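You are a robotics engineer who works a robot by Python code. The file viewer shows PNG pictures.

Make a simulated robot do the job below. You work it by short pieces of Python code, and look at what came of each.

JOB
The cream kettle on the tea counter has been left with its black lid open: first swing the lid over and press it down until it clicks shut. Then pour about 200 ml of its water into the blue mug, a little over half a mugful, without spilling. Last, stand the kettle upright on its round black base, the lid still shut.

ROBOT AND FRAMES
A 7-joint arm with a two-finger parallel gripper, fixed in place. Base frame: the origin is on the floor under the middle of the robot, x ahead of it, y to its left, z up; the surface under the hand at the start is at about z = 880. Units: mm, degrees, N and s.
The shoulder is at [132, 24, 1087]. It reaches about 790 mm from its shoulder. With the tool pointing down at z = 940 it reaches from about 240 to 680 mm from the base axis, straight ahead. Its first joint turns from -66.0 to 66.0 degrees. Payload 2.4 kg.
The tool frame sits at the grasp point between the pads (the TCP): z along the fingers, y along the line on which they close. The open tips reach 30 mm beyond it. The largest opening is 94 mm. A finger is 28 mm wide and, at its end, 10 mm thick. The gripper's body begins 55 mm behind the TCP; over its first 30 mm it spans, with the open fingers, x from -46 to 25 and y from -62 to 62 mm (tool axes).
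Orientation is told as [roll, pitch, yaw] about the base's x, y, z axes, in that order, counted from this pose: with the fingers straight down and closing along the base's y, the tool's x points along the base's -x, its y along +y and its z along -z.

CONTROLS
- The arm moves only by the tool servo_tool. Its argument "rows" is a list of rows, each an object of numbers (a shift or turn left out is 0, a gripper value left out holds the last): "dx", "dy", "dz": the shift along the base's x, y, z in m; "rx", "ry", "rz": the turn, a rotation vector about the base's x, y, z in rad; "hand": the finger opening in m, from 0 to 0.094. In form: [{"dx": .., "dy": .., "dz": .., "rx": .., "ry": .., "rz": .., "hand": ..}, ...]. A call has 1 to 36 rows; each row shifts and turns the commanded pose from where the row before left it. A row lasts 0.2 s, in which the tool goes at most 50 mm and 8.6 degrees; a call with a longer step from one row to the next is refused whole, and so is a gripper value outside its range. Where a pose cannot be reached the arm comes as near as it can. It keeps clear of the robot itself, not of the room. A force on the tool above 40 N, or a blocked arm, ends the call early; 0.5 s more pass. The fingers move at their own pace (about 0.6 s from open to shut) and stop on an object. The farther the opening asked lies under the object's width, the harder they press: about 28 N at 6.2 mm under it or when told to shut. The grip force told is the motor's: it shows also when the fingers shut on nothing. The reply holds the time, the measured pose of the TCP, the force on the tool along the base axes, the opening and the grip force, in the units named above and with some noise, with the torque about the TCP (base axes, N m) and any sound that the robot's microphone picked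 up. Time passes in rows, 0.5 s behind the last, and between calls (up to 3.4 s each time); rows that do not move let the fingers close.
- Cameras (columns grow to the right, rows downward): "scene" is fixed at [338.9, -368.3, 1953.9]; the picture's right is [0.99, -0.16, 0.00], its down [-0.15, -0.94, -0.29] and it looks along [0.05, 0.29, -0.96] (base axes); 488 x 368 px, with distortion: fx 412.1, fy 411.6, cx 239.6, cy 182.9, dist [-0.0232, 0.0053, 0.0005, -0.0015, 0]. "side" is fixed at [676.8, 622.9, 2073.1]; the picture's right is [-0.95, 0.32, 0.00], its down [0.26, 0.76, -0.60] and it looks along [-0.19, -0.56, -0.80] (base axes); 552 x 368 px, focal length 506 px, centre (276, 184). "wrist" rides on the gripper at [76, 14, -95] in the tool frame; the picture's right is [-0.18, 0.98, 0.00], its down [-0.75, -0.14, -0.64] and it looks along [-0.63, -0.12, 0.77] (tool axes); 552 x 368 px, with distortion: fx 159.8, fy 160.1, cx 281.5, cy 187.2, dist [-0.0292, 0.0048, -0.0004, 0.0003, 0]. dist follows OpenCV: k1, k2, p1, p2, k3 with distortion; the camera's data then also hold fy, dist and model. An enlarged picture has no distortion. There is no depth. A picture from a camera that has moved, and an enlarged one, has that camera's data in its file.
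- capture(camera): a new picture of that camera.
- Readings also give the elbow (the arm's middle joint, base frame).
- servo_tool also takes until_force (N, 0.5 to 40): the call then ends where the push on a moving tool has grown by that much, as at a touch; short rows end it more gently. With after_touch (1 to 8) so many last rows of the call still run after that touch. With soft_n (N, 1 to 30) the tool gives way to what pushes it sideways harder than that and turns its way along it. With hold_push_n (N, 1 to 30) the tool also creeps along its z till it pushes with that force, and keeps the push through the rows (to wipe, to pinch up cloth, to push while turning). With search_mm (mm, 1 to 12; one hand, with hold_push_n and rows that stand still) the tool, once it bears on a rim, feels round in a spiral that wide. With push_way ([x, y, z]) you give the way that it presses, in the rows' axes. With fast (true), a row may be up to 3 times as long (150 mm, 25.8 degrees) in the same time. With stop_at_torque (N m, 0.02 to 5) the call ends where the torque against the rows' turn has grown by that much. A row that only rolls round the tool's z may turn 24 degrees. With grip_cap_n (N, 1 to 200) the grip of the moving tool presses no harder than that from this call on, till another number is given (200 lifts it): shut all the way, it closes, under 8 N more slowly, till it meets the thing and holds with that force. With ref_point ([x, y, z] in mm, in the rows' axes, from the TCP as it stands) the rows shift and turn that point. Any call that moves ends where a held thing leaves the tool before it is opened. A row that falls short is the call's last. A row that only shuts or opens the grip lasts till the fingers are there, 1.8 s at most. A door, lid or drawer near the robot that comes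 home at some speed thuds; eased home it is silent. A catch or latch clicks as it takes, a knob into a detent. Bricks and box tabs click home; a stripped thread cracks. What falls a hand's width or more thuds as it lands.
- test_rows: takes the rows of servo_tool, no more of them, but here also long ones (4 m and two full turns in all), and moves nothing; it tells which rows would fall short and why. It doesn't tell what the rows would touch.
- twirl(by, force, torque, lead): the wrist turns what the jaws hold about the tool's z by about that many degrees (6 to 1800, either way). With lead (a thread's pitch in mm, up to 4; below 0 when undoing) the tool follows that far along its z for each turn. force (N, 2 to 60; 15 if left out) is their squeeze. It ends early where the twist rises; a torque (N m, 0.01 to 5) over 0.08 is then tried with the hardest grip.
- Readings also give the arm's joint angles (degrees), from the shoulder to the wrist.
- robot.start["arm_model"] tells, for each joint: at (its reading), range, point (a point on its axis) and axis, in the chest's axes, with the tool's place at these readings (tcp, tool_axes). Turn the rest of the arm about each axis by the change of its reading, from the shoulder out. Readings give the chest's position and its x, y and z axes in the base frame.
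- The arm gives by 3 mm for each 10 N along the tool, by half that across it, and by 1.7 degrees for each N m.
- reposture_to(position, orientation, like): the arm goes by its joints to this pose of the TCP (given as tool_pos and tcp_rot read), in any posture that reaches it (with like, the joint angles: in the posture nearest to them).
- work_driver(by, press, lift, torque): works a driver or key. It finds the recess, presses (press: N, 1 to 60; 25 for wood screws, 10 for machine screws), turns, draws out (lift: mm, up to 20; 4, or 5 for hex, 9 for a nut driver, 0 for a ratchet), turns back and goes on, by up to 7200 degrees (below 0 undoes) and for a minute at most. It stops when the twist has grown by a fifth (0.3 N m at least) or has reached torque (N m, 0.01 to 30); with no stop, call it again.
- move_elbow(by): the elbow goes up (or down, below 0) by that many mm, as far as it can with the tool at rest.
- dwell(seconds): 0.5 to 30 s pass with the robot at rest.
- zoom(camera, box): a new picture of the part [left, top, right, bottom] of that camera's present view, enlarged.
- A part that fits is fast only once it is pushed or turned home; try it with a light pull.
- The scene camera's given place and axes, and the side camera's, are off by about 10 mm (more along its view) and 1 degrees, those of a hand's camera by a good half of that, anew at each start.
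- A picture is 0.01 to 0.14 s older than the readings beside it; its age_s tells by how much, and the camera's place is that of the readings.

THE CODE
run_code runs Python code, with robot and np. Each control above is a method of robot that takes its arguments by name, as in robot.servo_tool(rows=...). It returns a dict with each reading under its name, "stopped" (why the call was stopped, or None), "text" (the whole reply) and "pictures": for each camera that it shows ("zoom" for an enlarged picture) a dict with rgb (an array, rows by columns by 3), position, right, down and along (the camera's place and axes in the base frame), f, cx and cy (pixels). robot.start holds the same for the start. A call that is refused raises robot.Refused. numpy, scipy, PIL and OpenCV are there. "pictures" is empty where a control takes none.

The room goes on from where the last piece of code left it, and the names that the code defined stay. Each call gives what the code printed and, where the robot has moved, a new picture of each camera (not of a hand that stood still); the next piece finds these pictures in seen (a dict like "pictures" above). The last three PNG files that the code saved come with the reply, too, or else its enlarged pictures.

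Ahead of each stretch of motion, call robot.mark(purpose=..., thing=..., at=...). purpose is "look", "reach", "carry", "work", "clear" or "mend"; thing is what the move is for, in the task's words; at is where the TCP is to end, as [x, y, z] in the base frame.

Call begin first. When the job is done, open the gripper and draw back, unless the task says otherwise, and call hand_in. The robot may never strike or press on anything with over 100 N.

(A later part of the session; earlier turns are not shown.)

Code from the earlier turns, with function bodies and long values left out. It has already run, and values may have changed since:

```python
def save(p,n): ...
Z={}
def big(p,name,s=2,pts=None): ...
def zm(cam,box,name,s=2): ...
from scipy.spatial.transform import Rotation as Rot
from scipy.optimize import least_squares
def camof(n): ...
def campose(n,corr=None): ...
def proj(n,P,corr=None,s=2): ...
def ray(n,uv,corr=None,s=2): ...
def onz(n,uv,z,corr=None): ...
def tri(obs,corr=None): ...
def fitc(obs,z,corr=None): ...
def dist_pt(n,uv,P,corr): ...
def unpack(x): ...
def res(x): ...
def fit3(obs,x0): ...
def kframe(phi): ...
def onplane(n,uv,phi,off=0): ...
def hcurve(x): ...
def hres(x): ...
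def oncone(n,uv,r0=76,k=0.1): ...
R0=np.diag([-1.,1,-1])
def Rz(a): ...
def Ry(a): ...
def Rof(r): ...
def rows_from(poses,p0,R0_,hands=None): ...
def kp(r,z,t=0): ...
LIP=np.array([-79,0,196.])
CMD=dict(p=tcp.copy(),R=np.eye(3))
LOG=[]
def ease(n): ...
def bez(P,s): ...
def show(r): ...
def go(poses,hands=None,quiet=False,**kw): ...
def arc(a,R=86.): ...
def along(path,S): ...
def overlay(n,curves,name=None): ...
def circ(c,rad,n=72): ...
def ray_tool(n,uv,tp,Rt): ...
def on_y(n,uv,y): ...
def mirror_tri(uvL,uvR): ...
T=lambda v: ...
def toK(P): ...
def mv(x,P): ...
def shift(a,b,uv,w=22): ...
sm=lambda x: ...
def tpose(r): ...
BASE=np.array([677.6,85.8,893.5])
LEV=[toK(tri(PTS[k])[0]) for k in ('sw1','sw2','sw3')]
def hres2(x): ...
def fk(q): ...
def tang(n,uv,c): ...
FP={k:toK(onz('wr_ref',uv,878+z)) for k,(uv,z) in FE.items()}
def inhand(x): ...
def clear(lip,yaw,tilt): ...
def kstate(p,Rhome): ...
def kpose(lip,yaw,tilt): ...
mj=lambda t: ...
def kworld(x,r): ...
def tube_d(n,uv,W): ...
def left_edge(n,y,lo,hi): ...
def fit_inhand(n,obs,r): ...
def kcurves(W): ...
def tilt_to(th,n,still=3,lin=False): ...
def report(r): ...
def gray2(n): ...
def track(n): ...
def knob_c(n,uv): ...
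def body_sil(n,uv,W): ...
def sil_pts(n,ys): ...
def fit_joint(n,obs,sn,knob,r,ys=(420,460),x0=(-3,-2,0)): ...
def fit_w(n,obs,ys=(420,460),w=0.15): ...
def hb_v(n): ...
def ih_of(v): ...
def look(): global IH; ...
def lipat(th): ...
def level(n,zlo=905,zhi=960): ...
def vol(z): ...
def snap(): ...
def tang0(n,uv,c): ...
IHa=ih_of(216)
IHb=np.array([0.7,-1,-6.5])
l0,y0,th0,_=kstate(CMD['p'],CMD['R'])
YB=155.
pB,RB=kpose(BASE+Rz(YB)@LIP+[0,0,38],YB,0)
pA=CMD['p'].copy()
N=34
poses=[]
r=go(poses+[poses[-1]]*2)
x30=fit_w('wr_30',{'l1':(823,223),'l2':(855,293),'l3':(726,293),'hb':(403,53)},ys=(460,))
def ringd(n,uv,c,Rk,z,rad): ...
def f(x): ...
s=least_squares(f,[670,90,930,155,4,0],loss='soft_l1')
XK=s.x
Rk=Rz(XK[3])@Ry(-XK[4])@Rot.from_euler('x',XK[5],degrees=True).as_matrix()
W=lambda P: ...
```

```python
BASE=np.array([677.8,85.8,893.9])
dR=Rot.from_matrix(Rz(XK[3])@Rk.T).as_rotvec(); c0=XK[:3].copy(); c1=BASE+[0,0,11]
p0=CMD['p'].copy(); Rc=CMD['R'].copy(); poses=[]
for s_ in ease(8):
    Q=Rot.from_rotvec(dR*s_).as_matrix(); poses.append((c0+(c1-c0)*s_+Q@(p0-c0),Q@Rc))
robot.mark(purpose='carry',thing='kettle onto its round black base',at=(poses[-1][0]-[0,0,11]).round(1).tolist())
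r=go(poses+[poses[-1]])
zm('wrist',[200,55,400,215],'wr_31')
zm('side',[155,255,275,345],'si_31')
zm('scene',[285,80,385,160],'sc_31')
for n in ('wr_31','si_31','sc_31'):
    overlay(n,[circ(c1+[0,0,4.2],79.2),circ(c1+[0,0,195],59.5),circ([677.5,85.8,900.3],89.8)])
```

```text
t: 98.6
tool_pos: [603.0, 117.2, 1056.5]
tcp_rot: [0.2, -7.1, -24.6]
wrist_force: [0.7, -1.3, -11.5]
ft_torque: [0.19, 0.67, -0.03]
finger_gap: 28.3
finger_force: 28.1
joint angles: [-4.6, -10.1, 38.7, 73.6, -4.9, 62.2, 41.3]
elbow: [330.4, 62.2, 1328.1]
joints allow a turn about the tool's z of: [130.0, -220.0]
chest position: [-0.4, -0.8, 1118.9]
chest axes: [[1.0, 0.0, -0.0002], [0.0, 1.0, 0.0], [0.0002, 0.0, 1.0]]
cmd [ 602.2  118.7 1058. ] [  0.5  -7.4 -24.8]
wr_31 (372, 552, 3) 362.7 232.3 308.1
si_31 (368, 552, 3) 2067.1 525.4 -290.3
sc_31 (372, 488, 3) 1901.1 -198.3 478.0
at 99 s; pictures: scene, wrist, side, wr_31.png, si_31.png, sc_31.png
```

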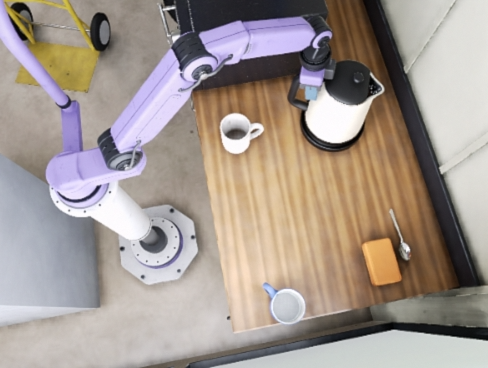

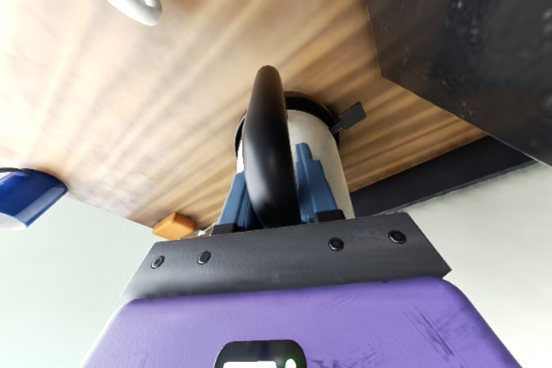

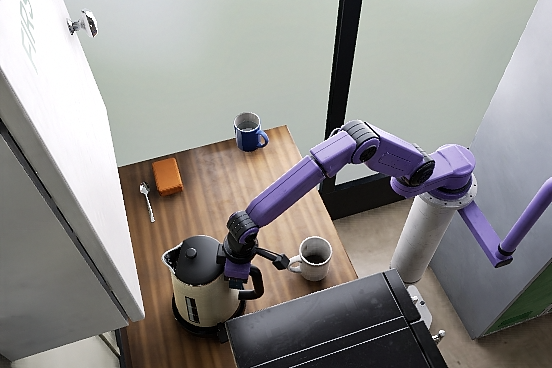

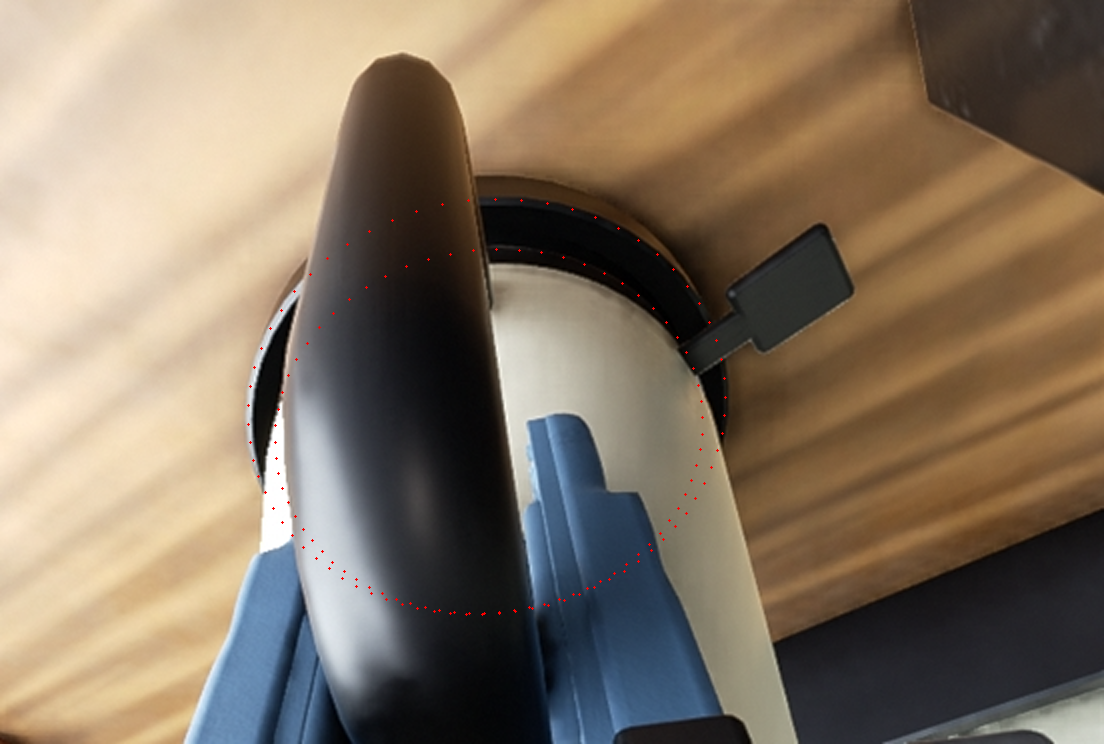

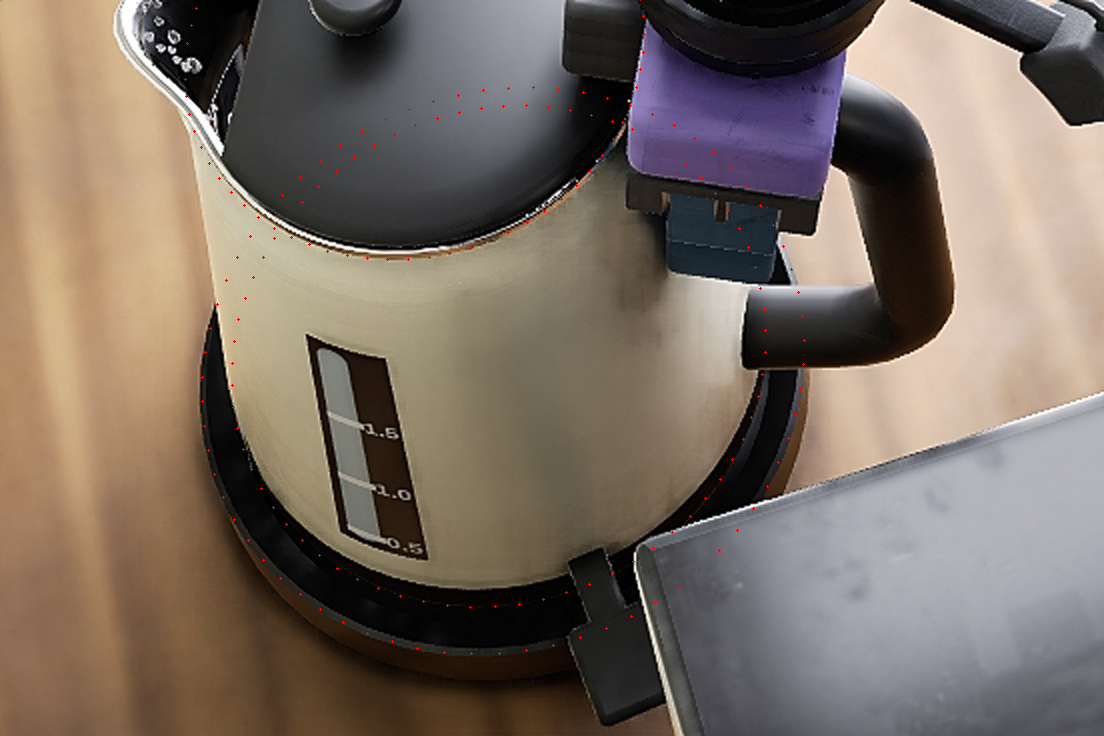

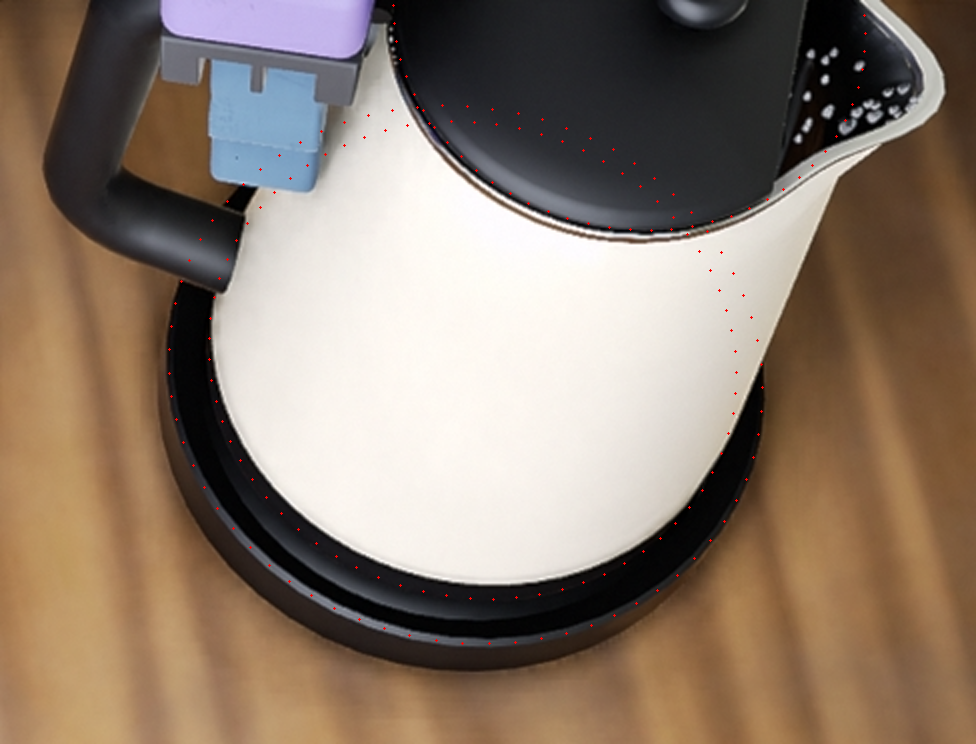

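```python
p0=CMD['p'].copy(); Rc=CMD['R'].copy()
ds=[1.5,4,6.5,8.5,10,11.5,13,14,15,16,17,18]
r=go([(p0-[0,0,d],Rc) for d in ds],until_force=10)
print('T',np.array(r['ft_torque'])@Rz(YB))
zm('wrist',[200,55,400,215],'wr_32')
zm('side',[155,255,275,345],'si_32')
zm('scene',[285,80,385,160],'sc_32')
for n in ('wr_32','si_32','sc_32'):
    overlay(n,[circ(BASE+[0,0,4.2],79.2),circ(BASE+[0,0,195],59.5),circ([677.5,85.8,900.3],89.8)])
```

```text
t: 101.0
tool_pos: [601.8, 118.2, 1046.9]
tcp_rot: [-0.1, -7.4, -24.5]
wrist_force: [0.9, 0.2, -6.5]
ft_torque: [0.15, 0.64, 0.02]
finger_gap: 28.3
finger_force: 28.2
joint angles: [-4.7, -10.2, 39.1, 75.1, -5.4, 60.3, 41.8]
elbow: [330.3, 63.1, 1327.3]
joints allow a turn about the tool's z of: [140.0, -220.0]
chest position: [-0.5, -0.8, 1118.9]
chest axes: [[1.0, 0.0, -0.0001], [0.0, 1.0, 0.0], [0.0001, 0.0, 1.0]]
stopped in row 10: the force on the tool changed by as much as was asked; the commanded pose now lies on the row's line, as far along as the tool got
cmd [ 601.8  118.2 1046.9] [ -0.1  -7.4 -24.5]
T [ 0.13452952 -0.64342972  0.02      ]
wr_32 (372, 552, 3) 362.7 232.3 308.1
si_32 (368, 552, 3) 2067.1 525.4 -290.3
sc_32 (372, 488, 3) 1901.1 -198.3 478.0
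at 101 s; pictures: scene, wrist, side, wr_32.png, si_32.png, sc_32.png
```

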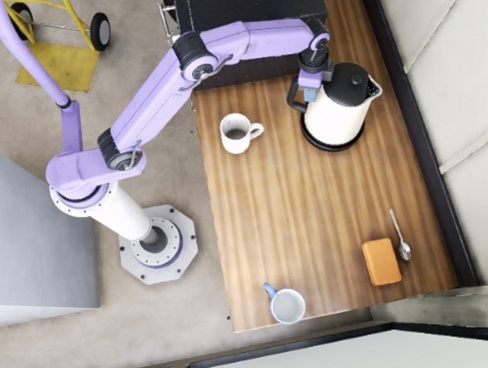

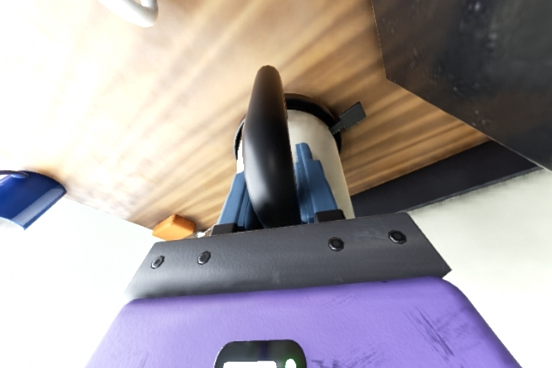

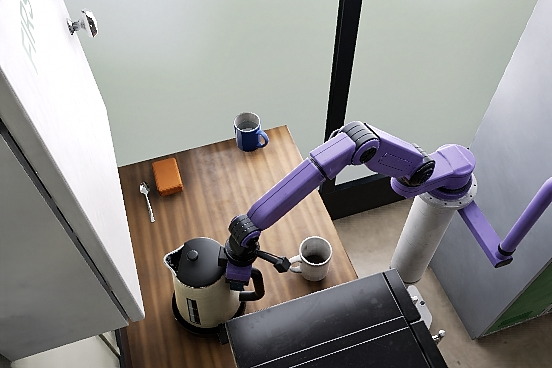

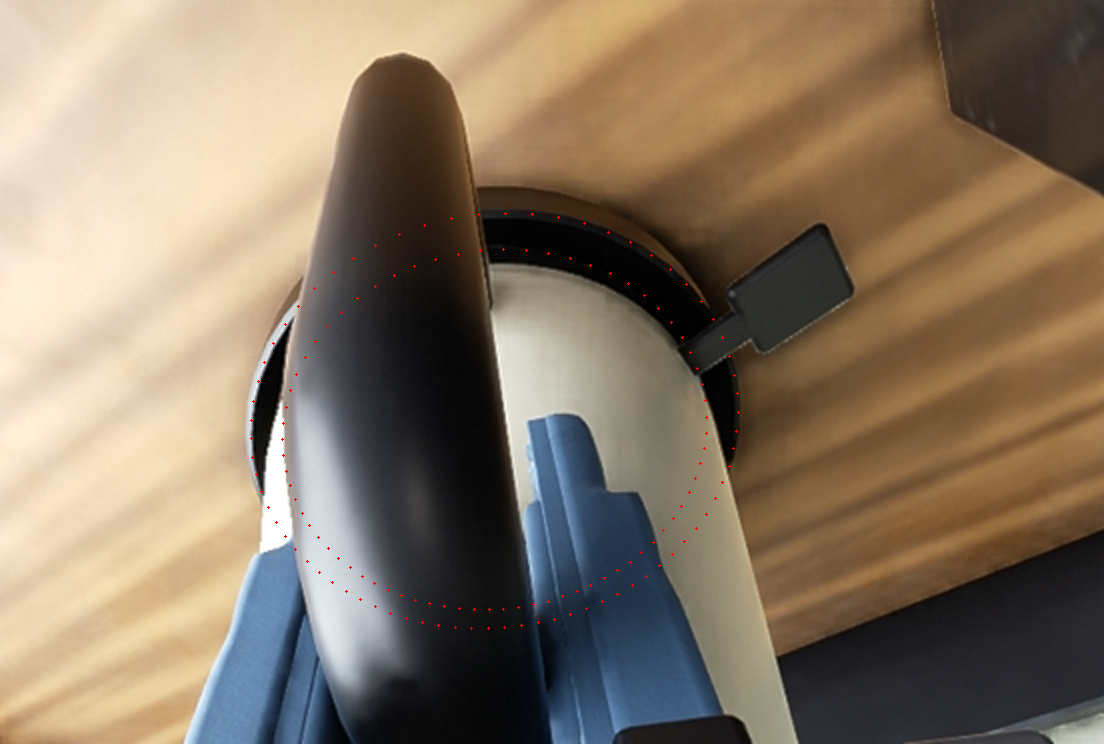

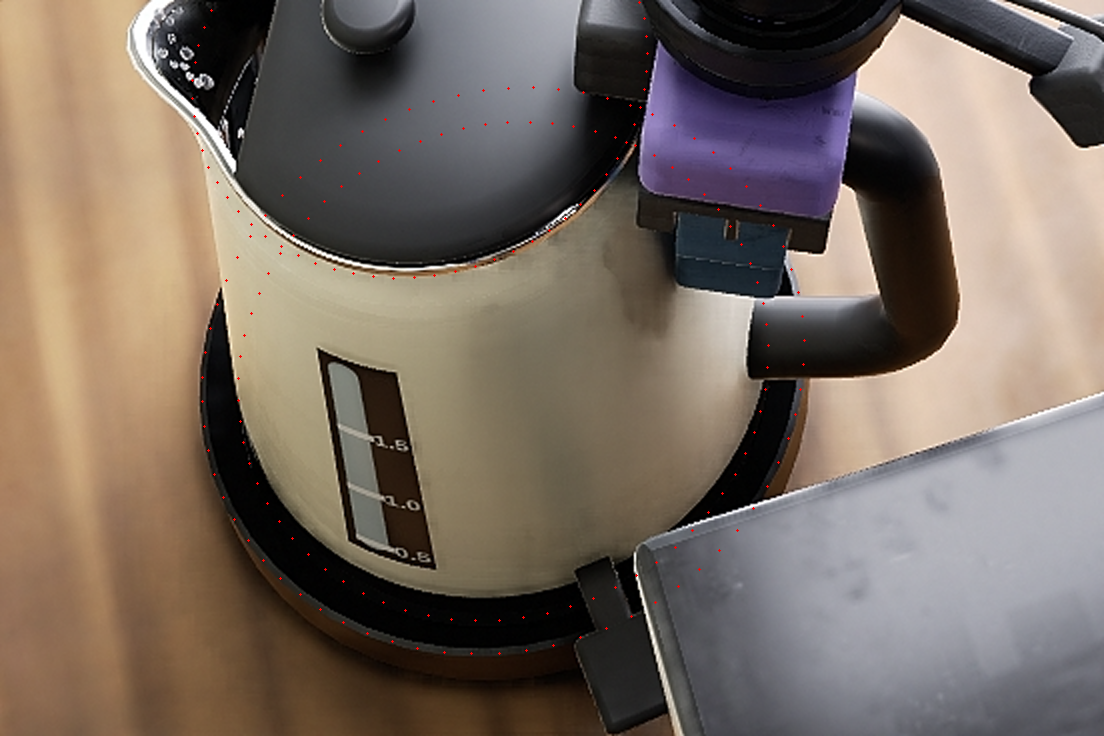

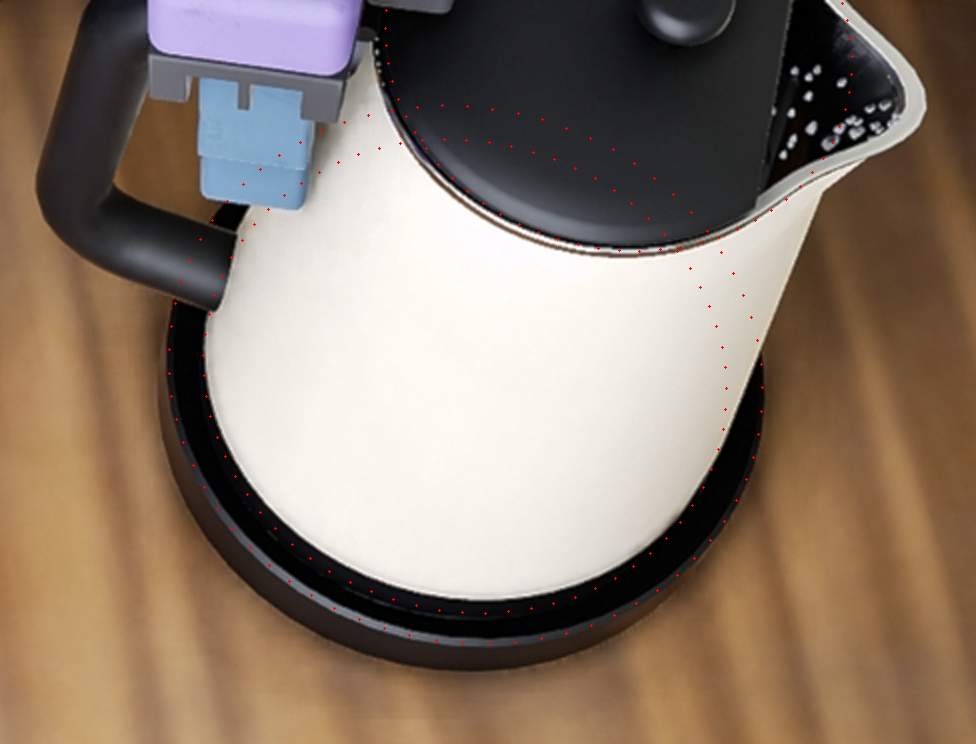

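```python
p0=CMD['p'].copy(); Rc=CMD['R'].copy(); er=Rz(155.5)[:,0]
end=p0+er*85+[0,0,165]
robot.mark(purpose='clear',thing='kettle',at=end.round(1).tolist())
p1=p0-[0,0,1.0]
path=np.array([bez([p1,p1+er*20+[0,0,60],p1+er*35+[0,0,125],end],s_) for s_ in np.linspace(0,1,50)])
poses=[(p1,Rc),(p1,Rc),(p1,Rc)]+[(p,Rc) for p in along(path,ease(11))]
r=go(poses,hands=[None,0.056]+[None]*(len(poses)-2))
zm('wrist',[170,90,390,250],'wr_33')
zm('side',[145,220,285,350],'si_33')
zm('scene',[270,45,400,160],'sc_33')
for n in ('wr_33','si_33','sc_33'):
    overlay(n,[circ(BASE+[0,0,4.2],79.2),circ(BASE+[0,0,195],59.5),circ([677.5,85.8,900.3],89.8),circ(BASE+er*-13+[0,0,222],11,16)])
```

```text
t: 105.2
tool_pos: [526.3, 154.1, 1211.8]
tcp_rot: [0.3, -7.1, -24.8]
wrist_force: [-0.6, -0.4, 0.6]
ft_torque: [0.04, 0.02, 0.01]
finger_gap: 56.5
finger_force: 0.0
joint angles: [-9.6, -11.1, 20.9, 69.5, -4.8, 84.3, 45.5]
elbow: [254.5, 68.7, 1385.8]
joints allow a turn about the tool's z of: [130.0, -220.0]
chest position: [-0.6, -0.8, 1118.9]
chest axes: [[1.0, 0.0, 0.0], [0.0, 1.0, 0.0], [0.0, 0.0, 1.0]]
cmd [ 524.5  153.4 1211.9] [ -0.1  -7.4 -24.5]
wr_33 (372, 552, 3) 364.9 279.7 226.2
si_33 (368, 552, 3) 1431.1 448.7 -101.9
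sc_33 (372, 488, 3) 1320.8 -64.1 445.8
at 105 s; pictures: scene, wrist, side, wr_33.png, si_33.png, sc_33.png
```

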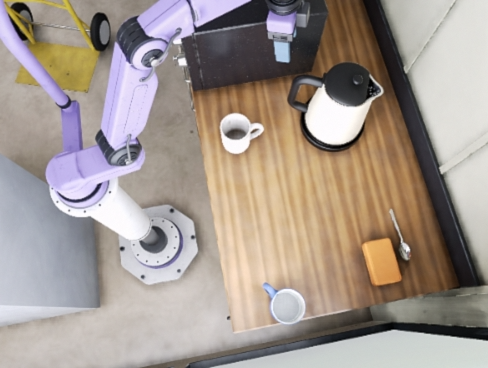

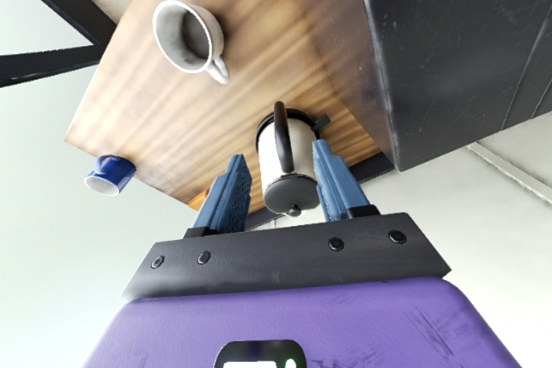

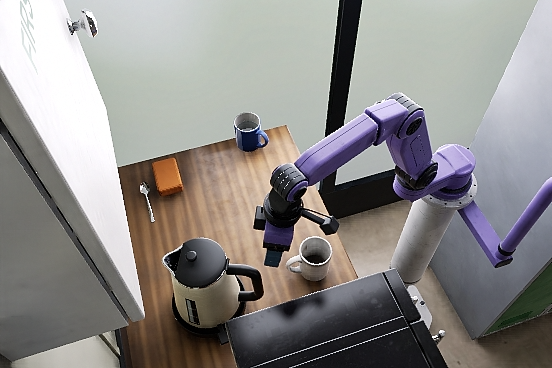

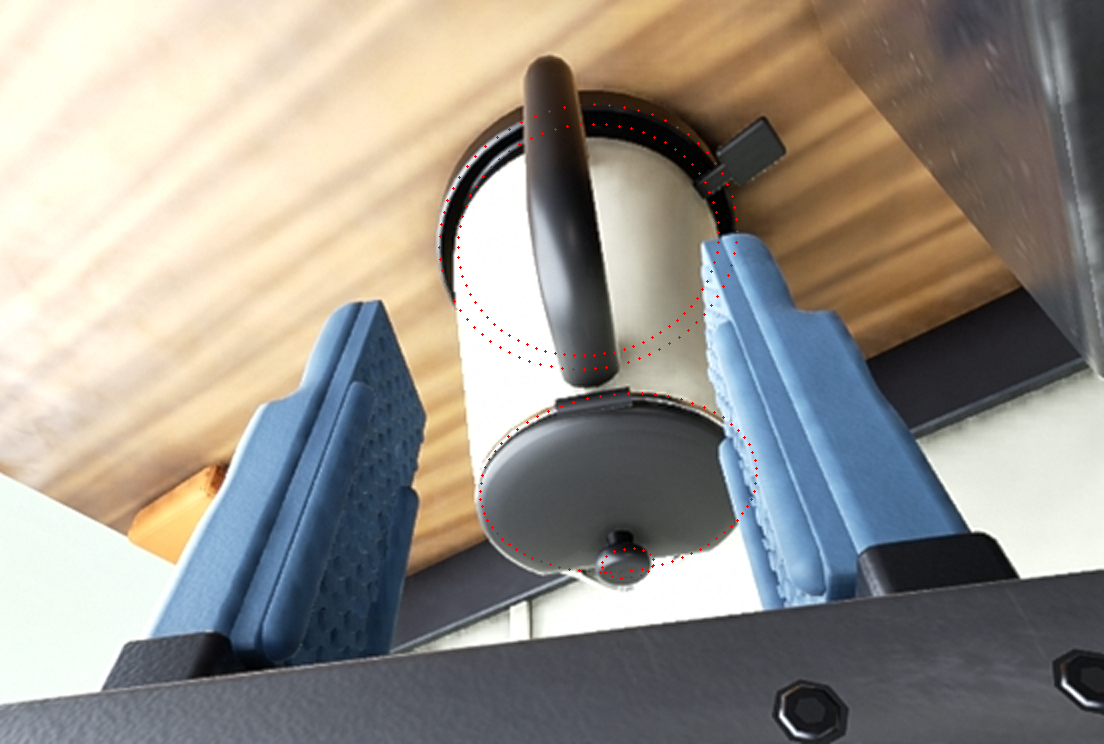

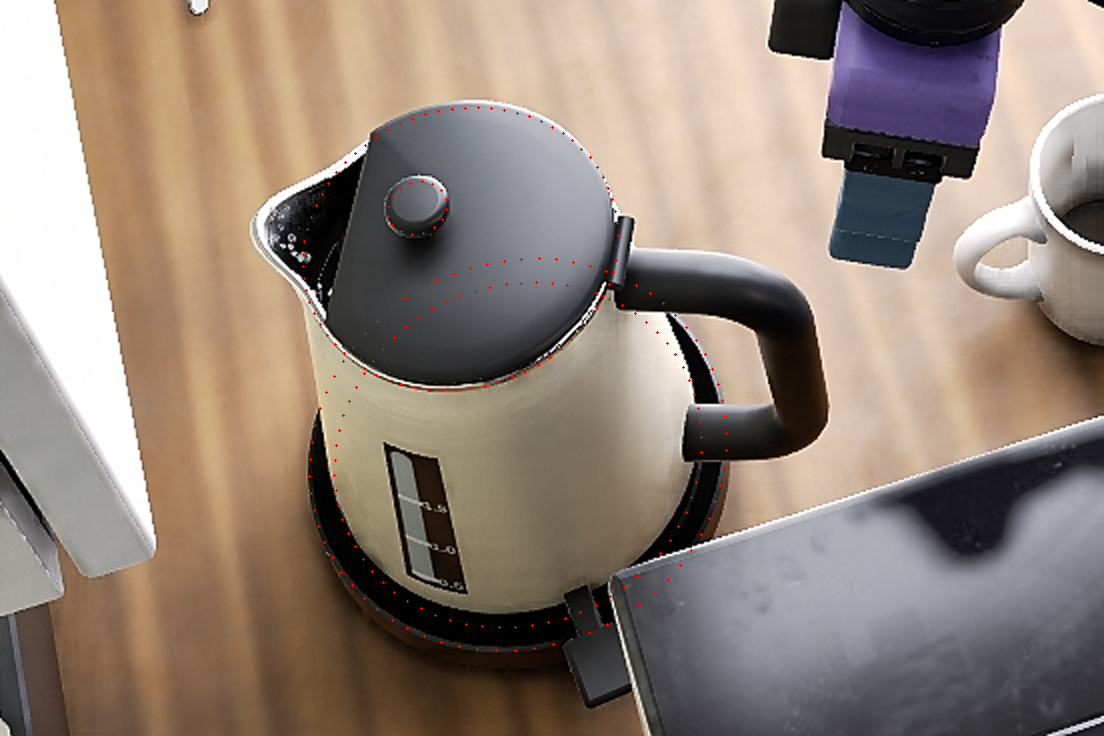

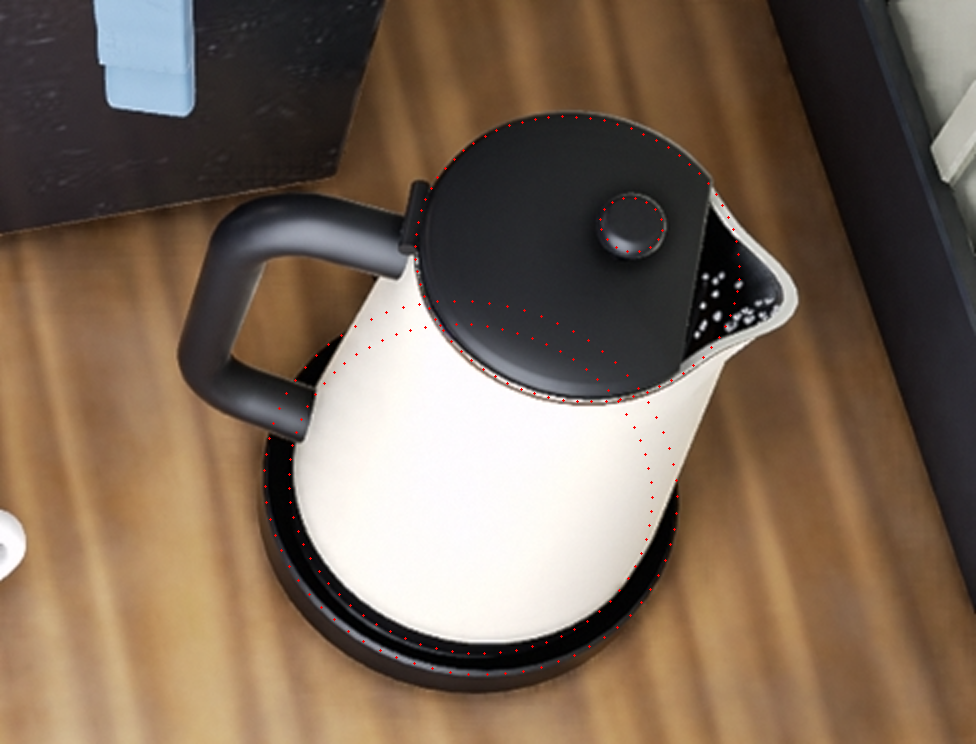

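```python
Kb=Rz(155.5)
print('lever',((tri([('wr_33',(786,152)),('si_33',(586,703))])[0]-BASE)@Kb).round(1),'was',LEV[1].round(1))
print('knob',((tri([('sc_33',(633,223)),('si_33',(416,202))])[0]-BASE)@Kb).round(1),'spout',((tri([('sc_33',(797,301)),('si_33',(250,229))])[0]-BASE)@Kb).round(1))
n=snap(); print(level(n)); big(Z[n],'a')
zm('scene',[215,220,415,345],'sc_end')
zm('side',[140,100,320,220],'si_end')
```

```text
lever [  50.5 -112.2   21.3] was [  52.1 -114.9   25.6]
knob [-13.1   1.  224.7] spout [-81.5  -1.1 194.3]
(np.float64(940.5), np.float32(0.10490322))
sc_end (372, 488, 3) 997.0 59.4 -56.7
si_end (368, 552, 3) 1550.3 417.1 257.6
at 105 s; pictures: a.png, sc_end.png, si_end.png
```

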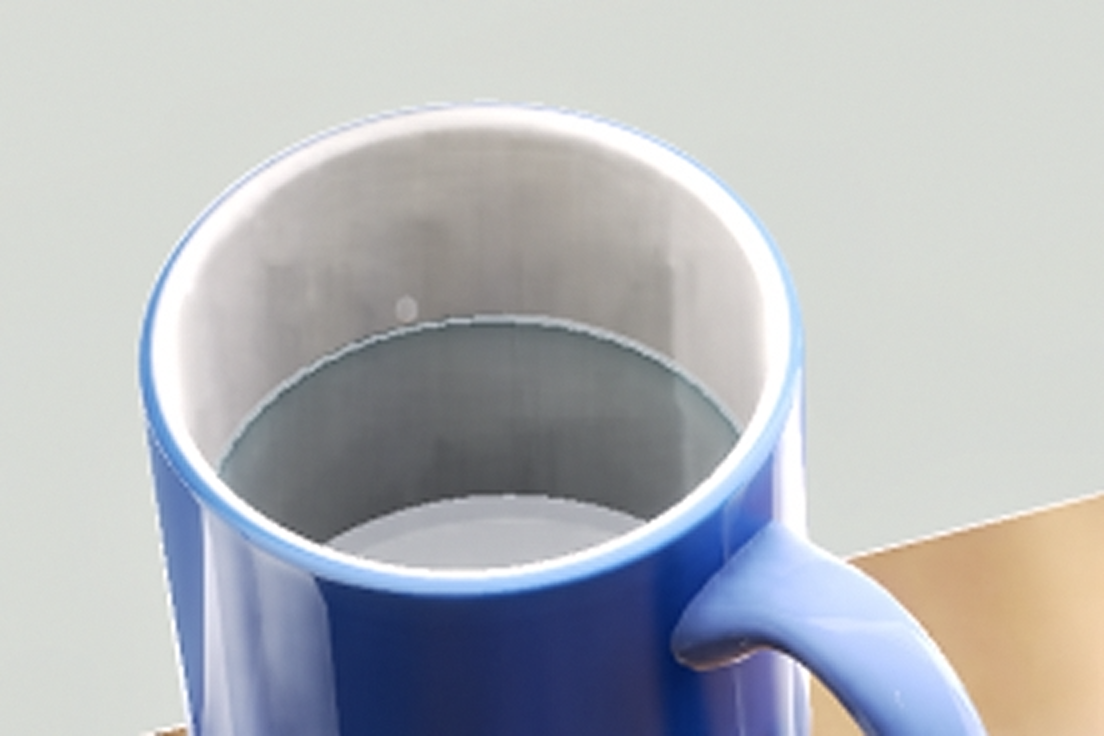

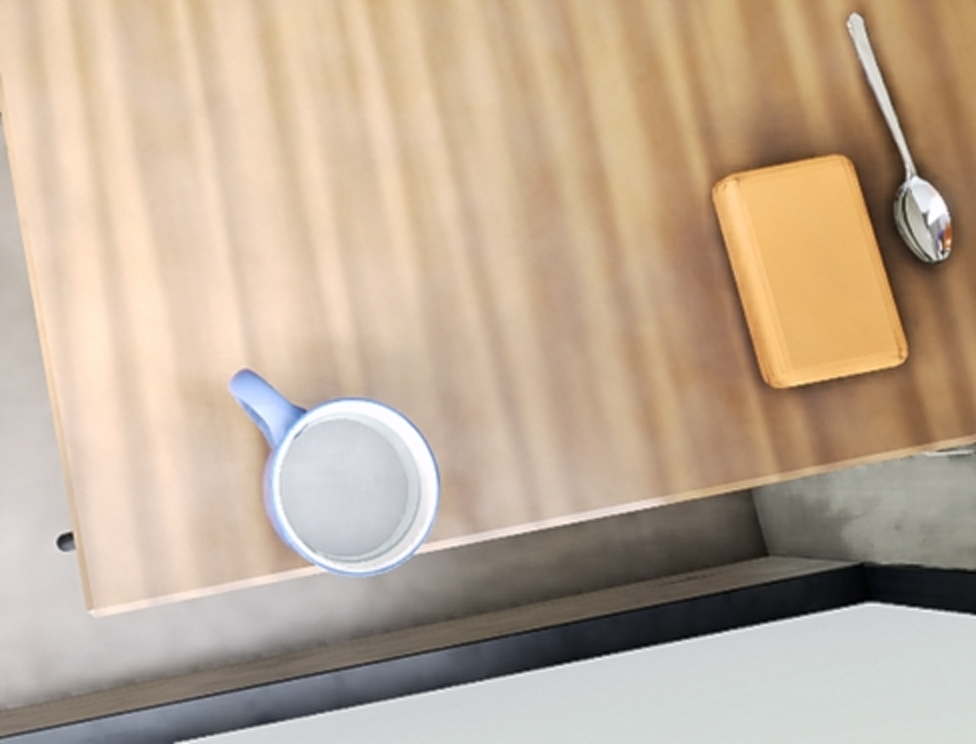

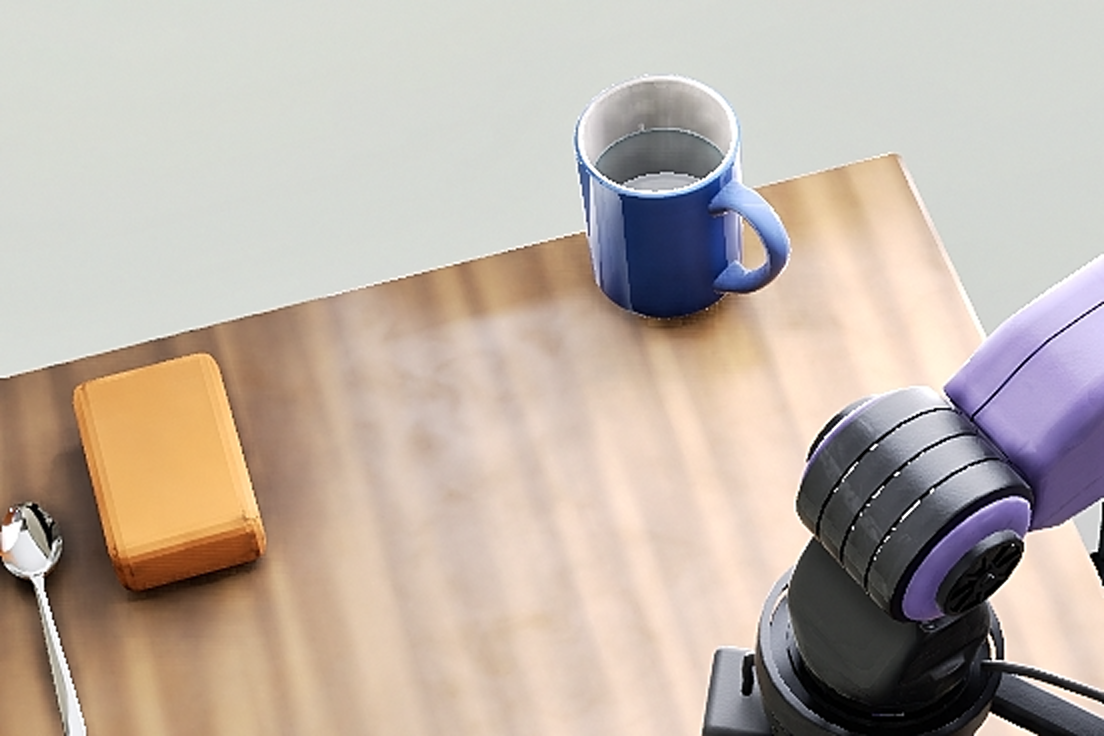

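Request:
hand_in()

```text
Handed in.
```

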